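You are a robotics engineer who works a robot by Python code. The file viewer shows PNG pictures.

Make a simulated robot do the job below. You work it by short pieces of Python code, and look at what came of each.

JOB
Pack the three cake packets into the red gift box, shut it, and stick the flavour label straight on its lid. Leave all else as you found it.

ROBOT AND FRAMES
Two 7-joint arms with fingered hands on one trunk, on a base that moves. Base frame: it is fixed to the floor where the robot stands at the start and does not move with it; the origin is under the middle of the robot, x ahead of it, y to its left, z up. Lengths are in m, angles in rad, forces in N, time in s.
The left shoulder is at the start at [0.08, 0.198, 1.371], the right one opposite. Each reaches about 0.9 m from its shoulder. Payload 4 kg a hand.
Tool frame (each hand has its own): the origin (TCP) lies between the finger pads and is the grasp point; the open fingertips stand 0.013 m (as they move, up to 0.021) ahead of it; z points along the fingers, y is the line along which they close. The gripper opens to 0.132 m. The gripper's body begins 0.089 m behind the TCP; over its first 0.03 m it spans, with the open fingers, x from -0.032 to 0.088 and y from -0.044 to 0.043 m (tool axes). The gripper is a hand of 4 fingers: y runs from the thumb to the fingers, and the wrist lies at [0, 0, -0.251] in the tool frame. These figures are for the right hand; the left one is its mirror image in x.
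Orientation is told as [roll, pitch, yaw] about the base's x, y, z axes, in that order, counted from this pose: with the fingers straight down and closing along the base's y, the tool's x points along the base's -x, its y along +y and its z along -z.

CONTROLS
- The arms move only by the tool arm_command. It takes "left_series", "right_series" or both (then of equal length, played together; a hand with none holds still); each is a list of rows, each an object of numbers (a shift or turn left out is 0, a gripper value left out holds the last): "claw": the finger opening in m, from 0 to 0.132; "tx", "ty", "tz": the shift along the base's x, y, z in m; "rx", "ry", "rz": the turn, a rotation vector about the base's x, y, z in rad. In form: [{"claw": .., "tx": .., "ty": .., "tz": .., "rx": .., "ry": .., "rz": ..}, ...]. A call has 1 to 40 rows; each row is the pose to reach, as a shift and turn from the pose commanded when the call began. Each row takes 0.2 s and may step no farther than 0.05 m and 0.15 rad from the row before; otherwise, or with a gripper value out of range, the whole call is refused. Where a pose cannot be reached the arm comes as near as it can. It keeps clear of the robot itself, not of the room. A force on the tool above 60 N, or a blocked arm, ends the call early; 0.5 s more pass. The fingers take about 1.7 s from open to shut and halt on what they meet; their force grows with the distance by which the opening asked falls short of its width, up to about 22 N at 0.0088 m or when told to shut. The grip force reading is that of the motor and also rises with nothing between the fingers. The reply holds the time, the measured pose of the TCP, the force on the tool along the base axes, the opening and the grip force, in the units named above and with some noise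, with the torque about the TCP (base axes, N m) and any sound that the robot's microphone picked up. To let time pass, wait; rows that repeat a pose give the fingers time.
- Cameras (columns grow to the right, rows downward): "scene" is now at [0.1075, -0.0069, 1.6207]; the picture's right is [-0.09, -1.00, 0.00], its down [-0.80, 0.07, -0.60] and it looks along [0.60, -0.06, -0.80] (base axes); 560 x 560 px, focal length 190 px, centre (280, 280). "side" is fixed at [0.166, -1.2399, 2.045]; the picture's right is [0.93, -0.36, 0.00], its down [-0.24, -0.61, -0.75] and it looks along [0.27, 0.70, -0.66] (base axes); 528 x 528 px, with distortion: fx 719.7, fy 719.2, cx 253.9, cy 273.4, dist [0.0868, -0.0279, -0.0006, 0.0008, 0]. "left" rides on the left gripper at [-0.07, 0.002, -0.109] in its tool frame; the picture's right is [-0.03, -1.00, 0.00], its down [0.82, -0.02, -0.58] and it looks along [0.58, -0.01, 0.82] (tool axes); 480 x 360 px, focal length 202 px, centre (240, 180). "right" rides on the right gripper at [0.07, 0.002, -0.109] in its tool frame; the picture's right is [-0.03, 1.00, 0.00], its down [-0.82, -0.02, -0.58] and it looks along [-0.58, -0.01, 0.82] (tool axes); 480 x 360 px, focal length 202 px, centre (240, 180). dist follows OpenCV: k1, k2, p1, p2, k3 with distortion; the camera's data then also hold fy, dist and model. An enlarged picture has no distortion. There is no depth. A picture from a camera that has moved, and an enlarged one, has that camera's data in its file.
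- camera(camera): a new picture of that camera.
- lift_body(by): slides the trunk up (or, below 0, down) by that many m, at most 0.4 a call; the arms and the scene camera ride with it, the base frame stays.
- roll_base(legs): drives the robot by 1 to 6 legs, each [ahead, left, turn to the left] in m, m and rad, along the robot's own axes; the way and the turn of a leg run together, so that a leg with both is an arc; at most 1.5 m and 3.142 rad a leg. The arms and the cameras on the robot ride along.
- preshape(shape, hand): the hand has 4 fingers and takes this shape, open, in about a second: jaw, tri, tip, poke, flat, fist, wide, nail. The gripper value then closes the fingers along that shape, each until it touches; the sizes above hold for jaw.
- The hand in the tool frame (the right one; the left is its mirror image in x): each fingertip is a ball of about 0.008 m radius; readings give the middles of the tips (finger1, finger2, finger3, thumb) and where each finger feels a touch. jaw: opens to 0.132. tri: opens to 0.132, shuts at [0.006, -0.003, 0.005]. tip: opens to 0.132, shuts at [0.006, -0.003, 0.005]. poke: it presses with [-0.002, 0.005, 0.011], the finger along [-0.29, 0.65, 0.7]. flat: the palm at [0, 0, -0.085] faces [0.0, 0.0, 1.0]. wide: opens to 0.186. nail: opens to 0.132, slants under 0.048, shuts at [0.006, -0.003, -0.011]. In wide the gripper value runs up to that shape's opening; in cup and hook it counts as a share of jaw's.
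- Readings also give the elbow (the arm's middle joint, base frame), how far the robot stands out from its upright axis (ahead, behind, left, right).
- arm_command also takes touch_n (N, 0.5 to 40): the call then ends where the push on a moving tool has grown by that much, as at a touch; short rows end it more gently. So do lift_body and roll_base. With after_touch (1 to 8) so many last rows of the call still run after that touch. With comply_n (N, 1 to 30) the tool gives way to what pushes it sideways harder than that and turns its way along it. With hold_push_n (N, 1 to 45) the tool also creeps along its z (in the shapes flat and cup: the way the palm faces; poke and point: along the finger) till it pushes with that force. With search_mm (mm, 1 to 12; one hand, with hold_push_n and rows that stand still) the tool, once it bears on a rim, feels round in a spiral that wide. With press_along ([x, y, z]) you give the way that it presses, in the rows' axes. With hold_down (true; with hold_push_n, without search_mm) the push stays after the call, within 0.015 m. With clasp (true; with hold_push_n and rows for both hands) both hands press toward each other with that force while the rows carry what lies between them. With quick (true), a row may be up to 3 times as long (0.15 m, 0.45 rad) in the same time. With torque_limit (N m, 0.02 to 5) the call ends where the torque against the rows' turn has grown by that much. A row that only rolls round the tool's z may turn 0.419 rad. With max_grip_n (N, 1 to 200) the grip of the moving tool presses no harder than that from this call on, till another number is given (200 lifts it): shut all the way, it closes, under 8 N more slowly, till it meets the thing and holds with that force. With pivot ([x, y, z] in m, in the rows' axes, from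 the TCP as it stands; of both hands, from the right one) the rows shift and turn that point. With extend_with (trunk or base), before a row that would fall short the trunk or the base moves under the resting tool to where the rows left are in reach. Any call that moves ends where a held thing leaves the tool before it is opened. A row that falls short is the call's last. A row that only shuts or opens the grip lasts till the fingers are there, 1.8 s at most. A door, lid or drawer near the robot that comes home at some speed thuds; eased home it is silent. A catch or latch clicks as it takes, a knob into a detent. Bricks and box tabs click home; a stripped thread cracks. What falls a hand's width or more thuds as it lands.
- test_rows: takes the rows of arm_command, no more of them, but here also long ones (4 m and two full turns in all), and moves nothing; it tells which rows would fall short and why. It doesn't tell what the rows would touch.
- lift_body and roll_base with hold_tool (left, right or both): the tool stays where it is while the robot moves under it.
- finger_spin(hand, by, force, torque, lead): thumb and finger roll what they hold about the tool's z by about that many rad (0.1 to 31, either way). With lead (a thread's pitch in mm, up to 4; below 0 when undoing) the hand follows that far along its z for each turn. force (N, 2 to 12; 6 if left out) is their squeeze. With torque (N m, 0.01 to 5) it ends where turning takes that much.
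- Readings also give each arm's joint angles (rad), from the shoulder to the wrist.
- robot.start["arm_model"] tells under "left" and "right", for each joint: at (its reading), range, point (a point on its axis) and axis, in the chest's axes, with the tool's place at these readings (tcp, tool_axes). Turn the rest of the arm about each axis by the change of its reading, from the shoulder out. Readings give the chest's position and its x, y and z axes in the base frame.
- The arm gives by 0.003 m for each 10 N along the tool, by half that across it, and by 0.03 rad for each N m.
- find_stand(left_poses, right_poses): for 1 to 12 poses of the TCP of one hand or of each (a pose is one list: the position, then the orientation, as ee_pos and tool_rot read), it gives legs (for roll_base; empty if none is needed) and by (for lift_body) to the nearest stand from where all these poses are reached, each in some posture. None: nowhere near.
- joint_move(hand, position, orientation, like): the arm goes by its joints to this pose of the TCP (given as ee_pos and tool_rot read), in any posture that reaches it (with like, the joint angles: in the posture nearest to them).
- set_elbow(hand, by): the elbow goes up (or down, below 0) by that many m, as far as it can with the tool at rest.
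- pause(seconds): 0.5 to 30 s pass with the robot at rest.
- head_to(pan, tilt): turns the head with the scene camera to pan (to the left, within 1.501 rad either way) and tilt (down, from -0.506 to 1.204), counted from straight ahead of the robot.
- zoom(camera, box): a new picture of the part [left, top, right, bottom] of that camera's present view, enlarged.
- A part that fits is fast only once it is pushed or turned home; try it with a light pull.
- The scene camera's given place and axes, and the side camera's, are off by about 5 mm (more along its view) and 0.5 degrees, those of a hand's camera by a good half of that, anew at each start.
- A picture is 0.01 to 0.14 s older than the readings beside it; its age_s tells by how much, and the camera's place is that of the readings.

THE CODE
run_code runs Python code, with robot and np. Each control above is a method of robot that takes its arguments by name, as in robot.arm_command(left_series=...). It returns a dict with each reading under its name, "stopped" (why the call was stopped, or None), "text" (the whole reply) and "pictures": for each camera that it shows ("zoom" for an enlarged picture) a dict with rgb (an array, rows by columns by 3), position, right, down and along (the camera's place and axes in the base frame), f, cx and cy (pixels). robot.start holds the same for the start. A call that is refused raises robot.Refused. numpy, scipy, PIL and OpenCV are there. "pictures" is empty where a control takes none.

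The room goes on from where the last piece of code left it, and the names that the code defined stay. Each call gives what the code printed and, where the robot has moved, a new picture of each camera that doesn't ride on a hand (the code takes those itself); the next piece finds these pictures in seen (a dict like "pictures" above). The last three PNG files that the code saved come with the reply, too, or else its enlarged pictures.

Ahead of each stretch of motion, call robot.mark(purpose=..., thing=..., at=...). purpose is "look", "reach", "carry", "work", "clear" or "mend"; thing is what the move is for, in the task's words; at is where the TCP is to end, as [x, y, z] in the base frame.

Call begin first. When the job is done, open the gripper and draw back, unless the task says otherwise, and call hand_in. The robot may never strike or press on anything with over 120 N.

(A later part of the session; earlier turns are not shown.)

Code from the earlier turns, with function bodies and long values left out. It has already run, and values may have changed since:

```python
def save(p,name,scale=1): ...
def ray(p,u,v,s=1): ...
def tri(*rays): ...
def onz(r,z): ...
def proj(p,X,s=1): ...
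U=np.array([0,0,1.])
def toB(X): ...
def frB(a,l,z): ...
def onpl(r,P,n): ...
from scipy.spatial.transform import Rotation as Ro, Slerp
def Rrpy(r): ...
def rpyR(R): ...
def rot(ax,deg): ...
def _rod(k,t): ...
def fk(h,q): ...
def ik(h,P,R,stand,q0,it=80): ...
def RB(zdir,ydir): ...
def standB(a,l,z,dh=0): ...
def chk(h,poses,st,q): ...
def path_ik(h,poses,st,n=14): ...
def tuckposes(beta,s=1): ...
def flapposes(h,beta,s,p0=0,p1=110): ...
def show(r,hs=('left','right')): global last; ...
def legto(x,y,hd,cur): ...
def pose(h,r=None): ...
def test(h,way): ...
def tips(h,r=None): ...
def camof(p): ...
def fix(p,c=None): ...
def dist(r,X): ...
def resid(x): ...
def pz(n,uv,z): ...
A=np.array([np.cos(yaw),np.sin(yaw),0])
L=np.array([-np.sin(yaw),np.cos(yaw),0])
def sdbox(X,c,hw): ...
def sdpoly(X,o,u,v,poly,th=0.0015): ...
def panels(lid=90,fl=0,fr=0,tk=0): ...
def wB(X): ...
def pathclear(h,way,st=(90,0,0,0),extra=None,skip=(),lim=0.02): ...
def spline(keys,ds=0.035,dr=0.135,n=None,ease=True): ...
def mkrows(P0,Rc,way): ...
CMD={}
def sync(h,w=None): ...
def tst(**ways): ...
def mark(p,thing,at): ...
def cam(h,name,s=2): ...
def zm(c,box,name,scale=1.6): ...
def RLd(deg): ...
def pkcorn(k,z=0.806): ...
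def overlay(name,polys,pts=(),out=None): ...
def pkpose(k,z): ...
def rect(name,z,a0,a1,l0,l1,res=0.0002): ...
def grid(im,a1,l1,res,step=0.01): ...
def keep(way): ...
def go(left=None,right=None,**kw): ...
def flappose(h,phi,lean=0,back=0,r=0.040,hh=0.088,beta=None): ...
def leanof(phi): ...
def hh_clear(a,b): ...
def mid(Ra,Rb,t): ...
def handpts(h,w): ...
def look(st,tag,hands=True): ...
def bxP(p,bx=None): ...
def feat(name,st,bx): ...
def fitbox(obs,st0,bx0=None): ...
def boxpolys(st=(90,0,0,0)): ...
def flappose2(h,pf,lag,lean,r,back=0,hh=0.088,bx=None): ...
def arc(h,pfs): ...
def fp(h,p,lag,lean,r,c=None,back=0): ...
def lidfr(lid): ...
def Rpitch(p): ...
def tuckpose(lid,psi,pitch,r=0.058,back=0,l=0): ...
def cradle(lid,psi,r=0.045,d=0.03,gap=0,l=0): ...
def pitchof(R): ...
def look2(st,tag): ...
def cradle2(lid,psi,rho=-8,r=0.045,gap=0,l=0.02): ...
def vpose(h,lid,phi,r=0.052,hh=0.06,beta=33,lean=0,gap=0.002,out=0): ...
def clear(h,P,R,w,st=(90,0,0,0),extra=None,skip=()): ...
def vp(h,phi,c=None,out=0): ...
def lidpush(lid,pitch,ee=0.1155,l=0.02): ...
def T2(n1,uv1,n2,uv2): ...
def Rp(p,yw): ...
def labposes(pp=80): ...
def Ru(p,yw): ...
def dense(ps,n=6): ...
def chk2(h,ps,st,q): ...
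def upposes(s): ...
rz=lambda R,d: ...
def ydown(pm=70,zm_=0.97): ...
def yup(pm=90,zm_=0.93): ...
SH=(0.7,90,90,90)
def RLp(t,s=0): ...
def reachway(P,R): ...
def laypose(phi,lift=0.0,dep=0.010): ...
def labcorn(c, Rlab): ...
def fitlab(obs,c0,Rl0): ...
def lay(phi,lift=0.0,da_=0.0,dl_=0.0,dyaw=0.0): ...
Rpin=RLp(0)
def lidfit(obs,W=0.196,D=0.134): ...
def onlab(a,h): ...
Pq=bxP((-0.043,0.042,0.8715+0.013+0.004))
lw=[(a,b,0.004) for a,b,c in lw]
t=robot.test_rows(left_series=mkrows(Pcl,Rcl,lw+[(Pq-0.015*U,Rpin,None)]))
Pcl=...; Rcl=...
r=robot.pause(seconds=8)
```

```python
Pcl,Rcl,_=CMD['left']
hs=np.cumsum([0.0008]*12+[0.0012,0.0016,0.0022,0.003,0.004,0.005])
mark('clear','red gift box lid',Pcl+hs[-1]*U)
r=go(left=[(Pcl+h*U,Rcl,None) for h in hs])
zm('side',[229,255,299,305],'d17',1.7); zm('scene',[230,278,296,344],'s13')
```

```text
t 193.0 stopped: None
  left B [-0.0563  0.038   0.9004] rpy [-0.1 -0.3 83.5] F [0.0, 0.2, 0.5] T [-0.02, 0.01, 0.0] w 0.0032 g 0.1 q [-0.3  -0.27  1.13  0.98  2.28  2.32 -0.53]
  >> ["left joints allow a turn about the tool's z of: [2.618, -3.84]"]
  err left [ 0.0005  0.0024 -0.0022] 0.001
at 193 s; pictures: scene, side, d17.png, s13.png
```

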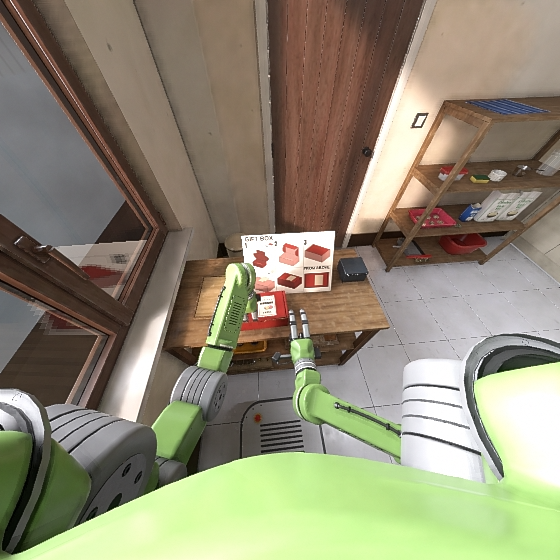

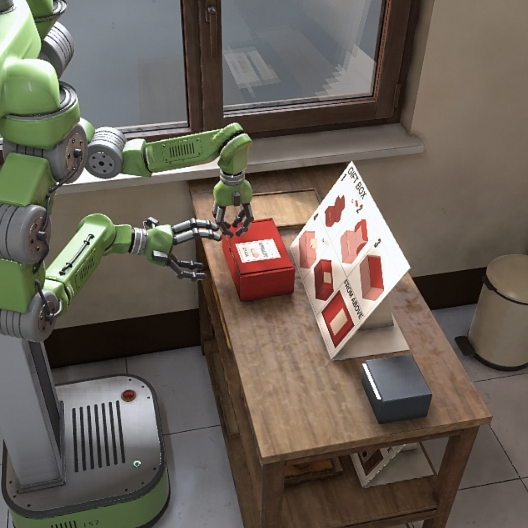

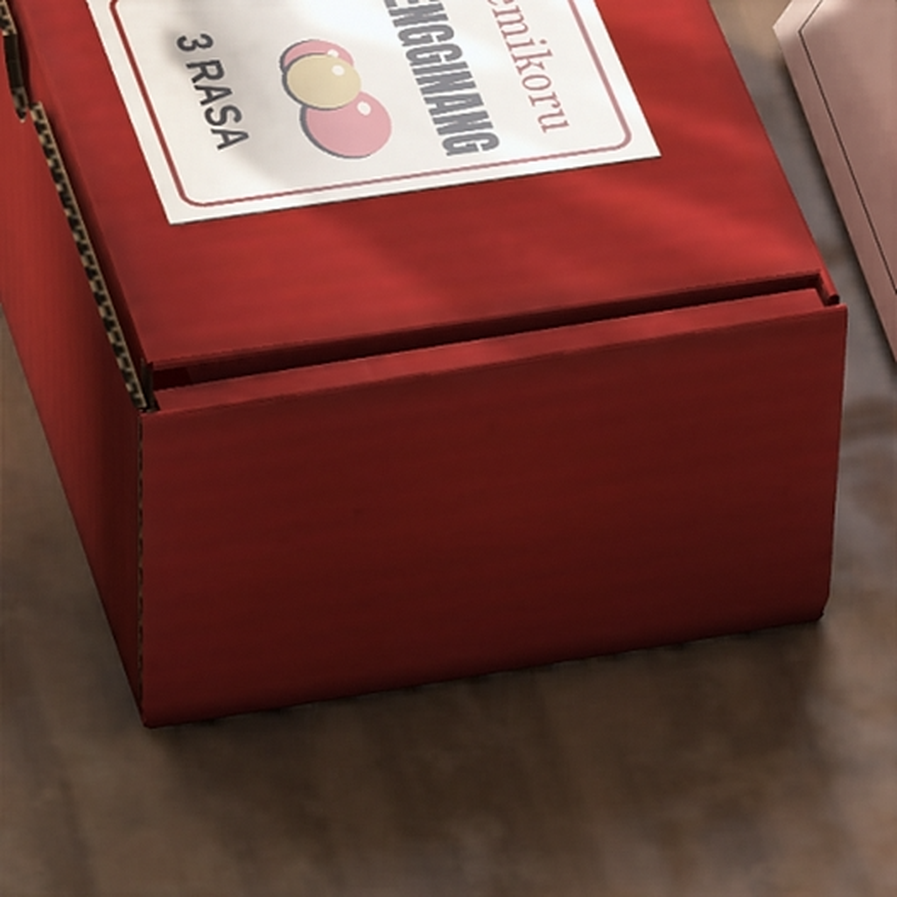

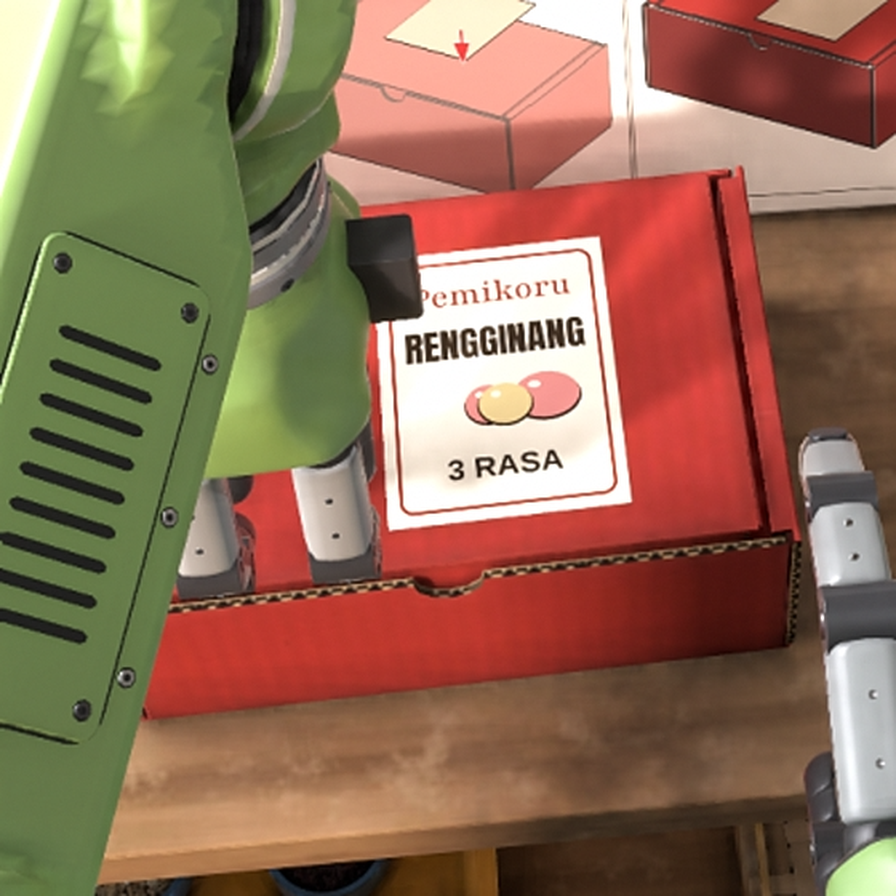

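```python
Pcl,Rcl,_=CMD['left']
Pe=frB(-0.12,0.14,1.01);Re=RLp(25)
lw=spline([(Pcl,Rcl,0.004),(Pe,Re,0.10)])
pathclear('left',lw,SH,lim=0.03)
t=robot.test_rows(left_series=mkrows(Pcl,Rcl,lw));print(t['text'][:60])
if 'every row' in t['text']:
    mark('clear','red gift box',Pe)
    r=go(left=lw);show(r,('right',))
    zm('side',[205,205,305,305],'d18',1.7); zm('scene',[230,278,296,344],'s14'); zm('side',[170,140,500,470],'d19',1.7)
```

```text
left 6 rows; near: {}
every row is in reach
left fingertips at the last pose, as n
t 194.6 stopped: None
  left B [-0.1202  0.1406  1.0071] rpy [-25.3   0.1  83.4] F [-0.5, 0.1, 0.1] T [0.0, -0.02, 0.04] w 0.0637 g 0.0 q [-0.08 -0.94  1.25  1.85  2.36  2.13 -0.65]
  >> ["left joints allow a turn about the tool's z of: [2.443, -4.189]"]
  err left [-0.0002  0.0006 -0.0029] 0.006
t 194.6 stopped: None
  right B [-0.1523 -0.1306  0.9705] rpy [ 69.9   0.1 -98.9] F [-0.5, 0.5, -0.4] T [-0.02, -0.03, 0.02] w 0.0995 g 0.2 q [-1.08 -1.14  0.79  1.89  1.58  1.3  -2.07]
at 195 s; pictures: scene, side, d18.png, s14.png, d19.png
```

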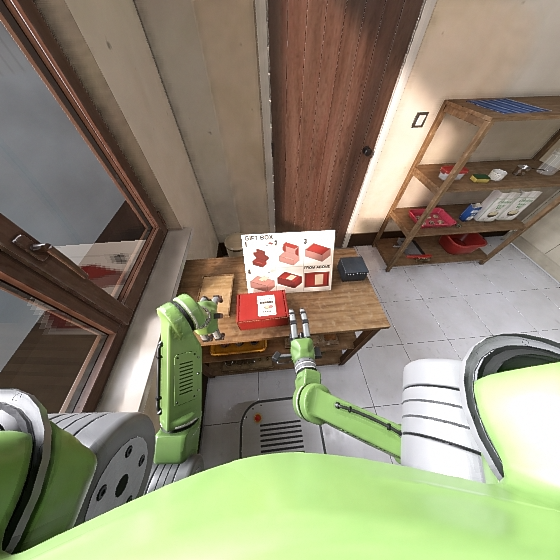

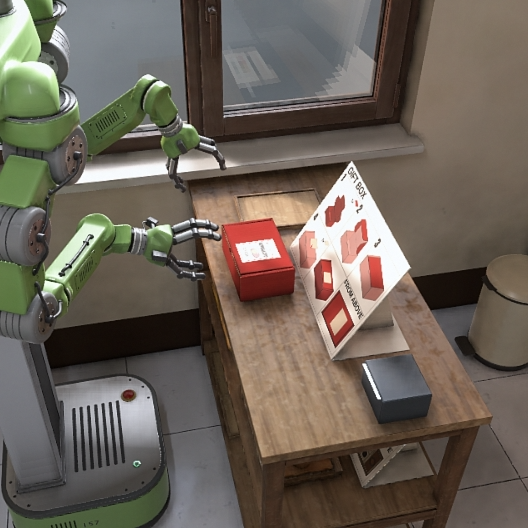

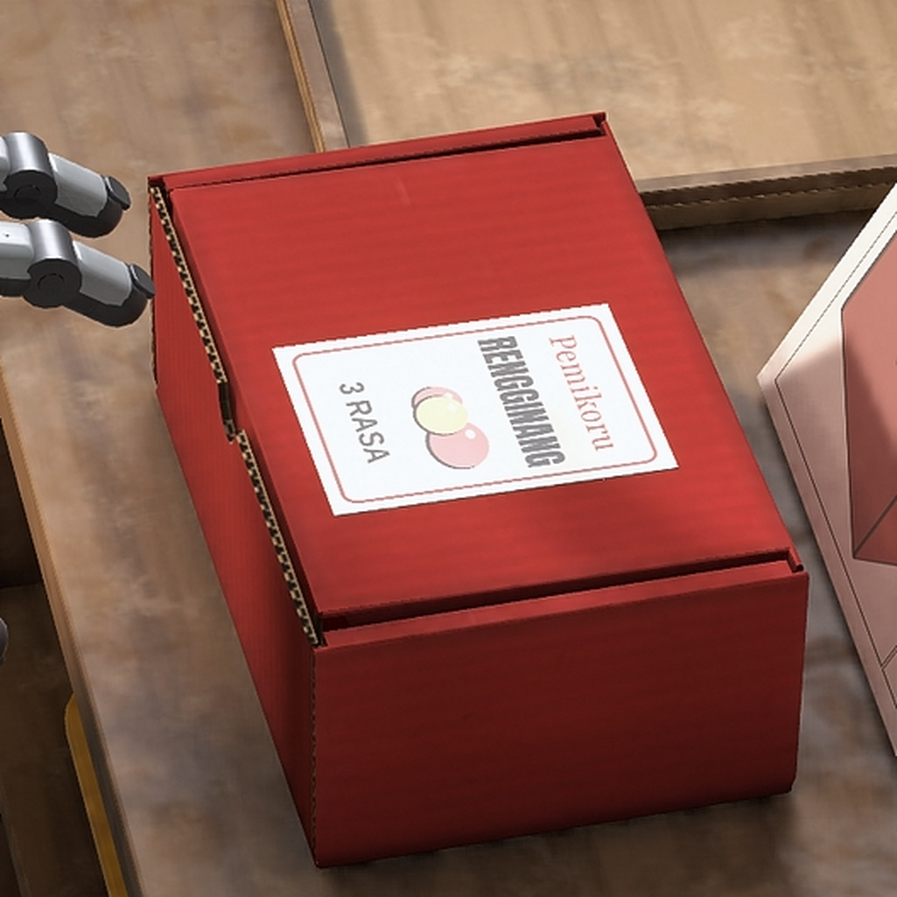

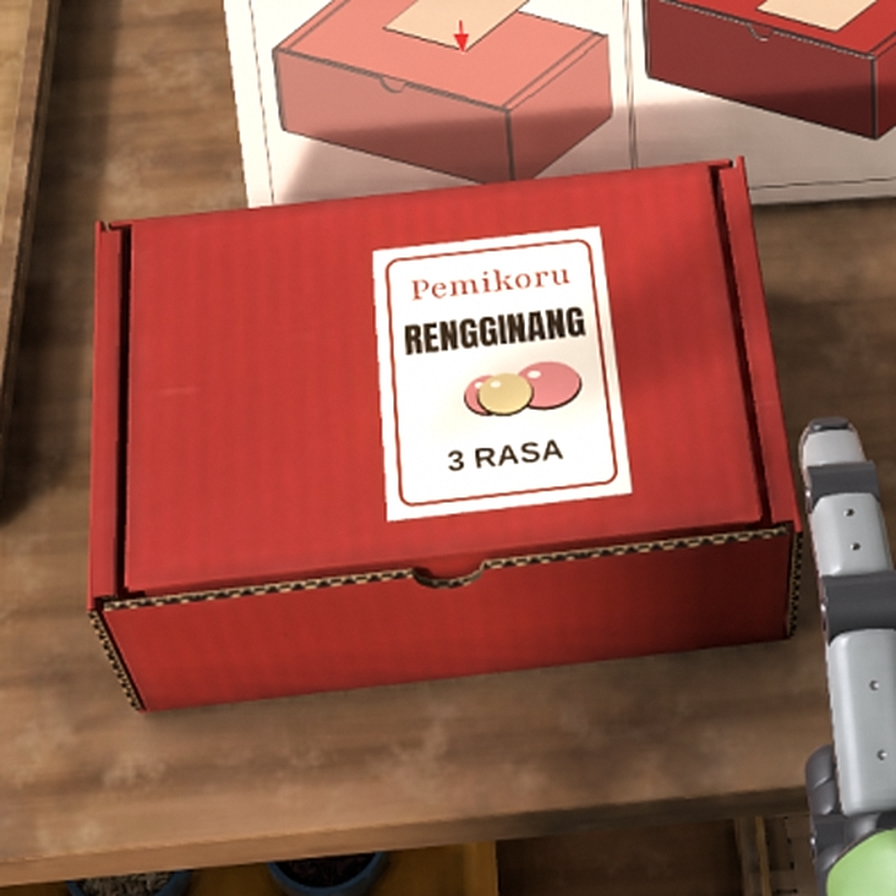

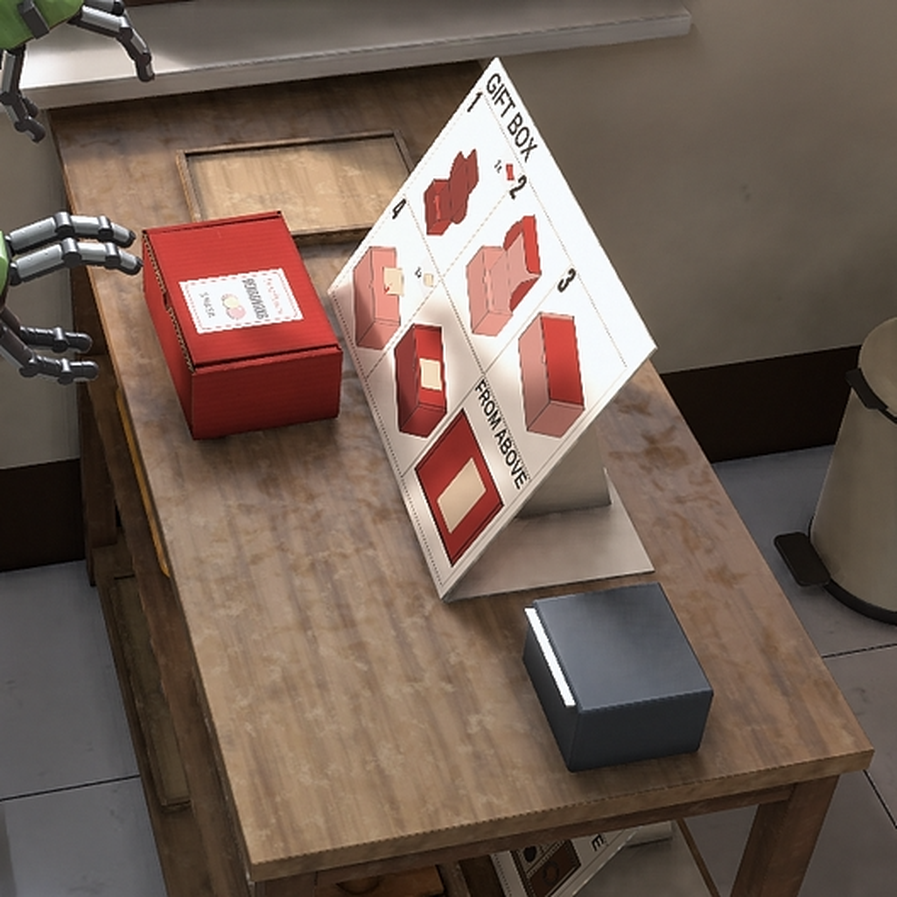

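```python
cL2,RL2=lidfit([('s14','FL',(128,589)),('s14','FR',(759,517)),('s14','BR',(710,164)),('s14','BL',(132,224)),('d18','BL',(599,135)),('d18','BR',(787,549)),('d18','FR',(318,613)),('d18','FL',(169,189))])
cl,Rlab=fitlab([('s14','BL',(372,251),1),('s14','BR',(599,226),1),('s14','FR',(632,493),1),('s14','FL',(387,521),1),('d18','BR',(679,467),1),('d18','FR',(334,516),1),('d18','FL',(273,349),1),('d18','BL',(608,303),1)],cL2+RL2@np.array([0,-0.02,0]),RL2)
print('label centre',np.round(RL2.T@(cl-cL2)*1000,1),'angles',np.round(Ro.from_matrix(RL2.T@Rlab).as_euler('xyz',degrees=True),2))
print('lid centre',toB(cL2))
for nm,a,b in [('lidFR',(759,517),(318,613)),('wallFR',(800,528),(313,648)),('lidBR',(710,164),(787,549))]:
    p,e=T2('s14',a,'d18',b);print(nm,toB(p),e)
```

```text
lid [ 9.23 -2.37  0.21 -0.1   1.08 -0.69 -0.16 -0.44] res [0.3 1.  0.8 0.5 1.1 0.6 0.4 0.2]
shift [-3.33  0.2   0.09 -0.11 -0.22  0.11] res [0.2 0.  0.2 0.2 0.1 0.1 0.2 0.2]
label centre [ -3.3 -20.2   0. ] angles [-0.11 -0.22  0.11]
lid centre [-0.0004 -0.0042  0.8662]
lidFR [-0.0643 -0.1031  0.8671] 0.0007
wallFR [-0.0683 -0.1154  0.8656] 0.0005
lidBR [ 0.0698 -0.1006  0.8652] 0.0005
at 195 s; pictures: none, as the robot has not moved
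```

Request:
hand_in()

```text
Handed in.
```

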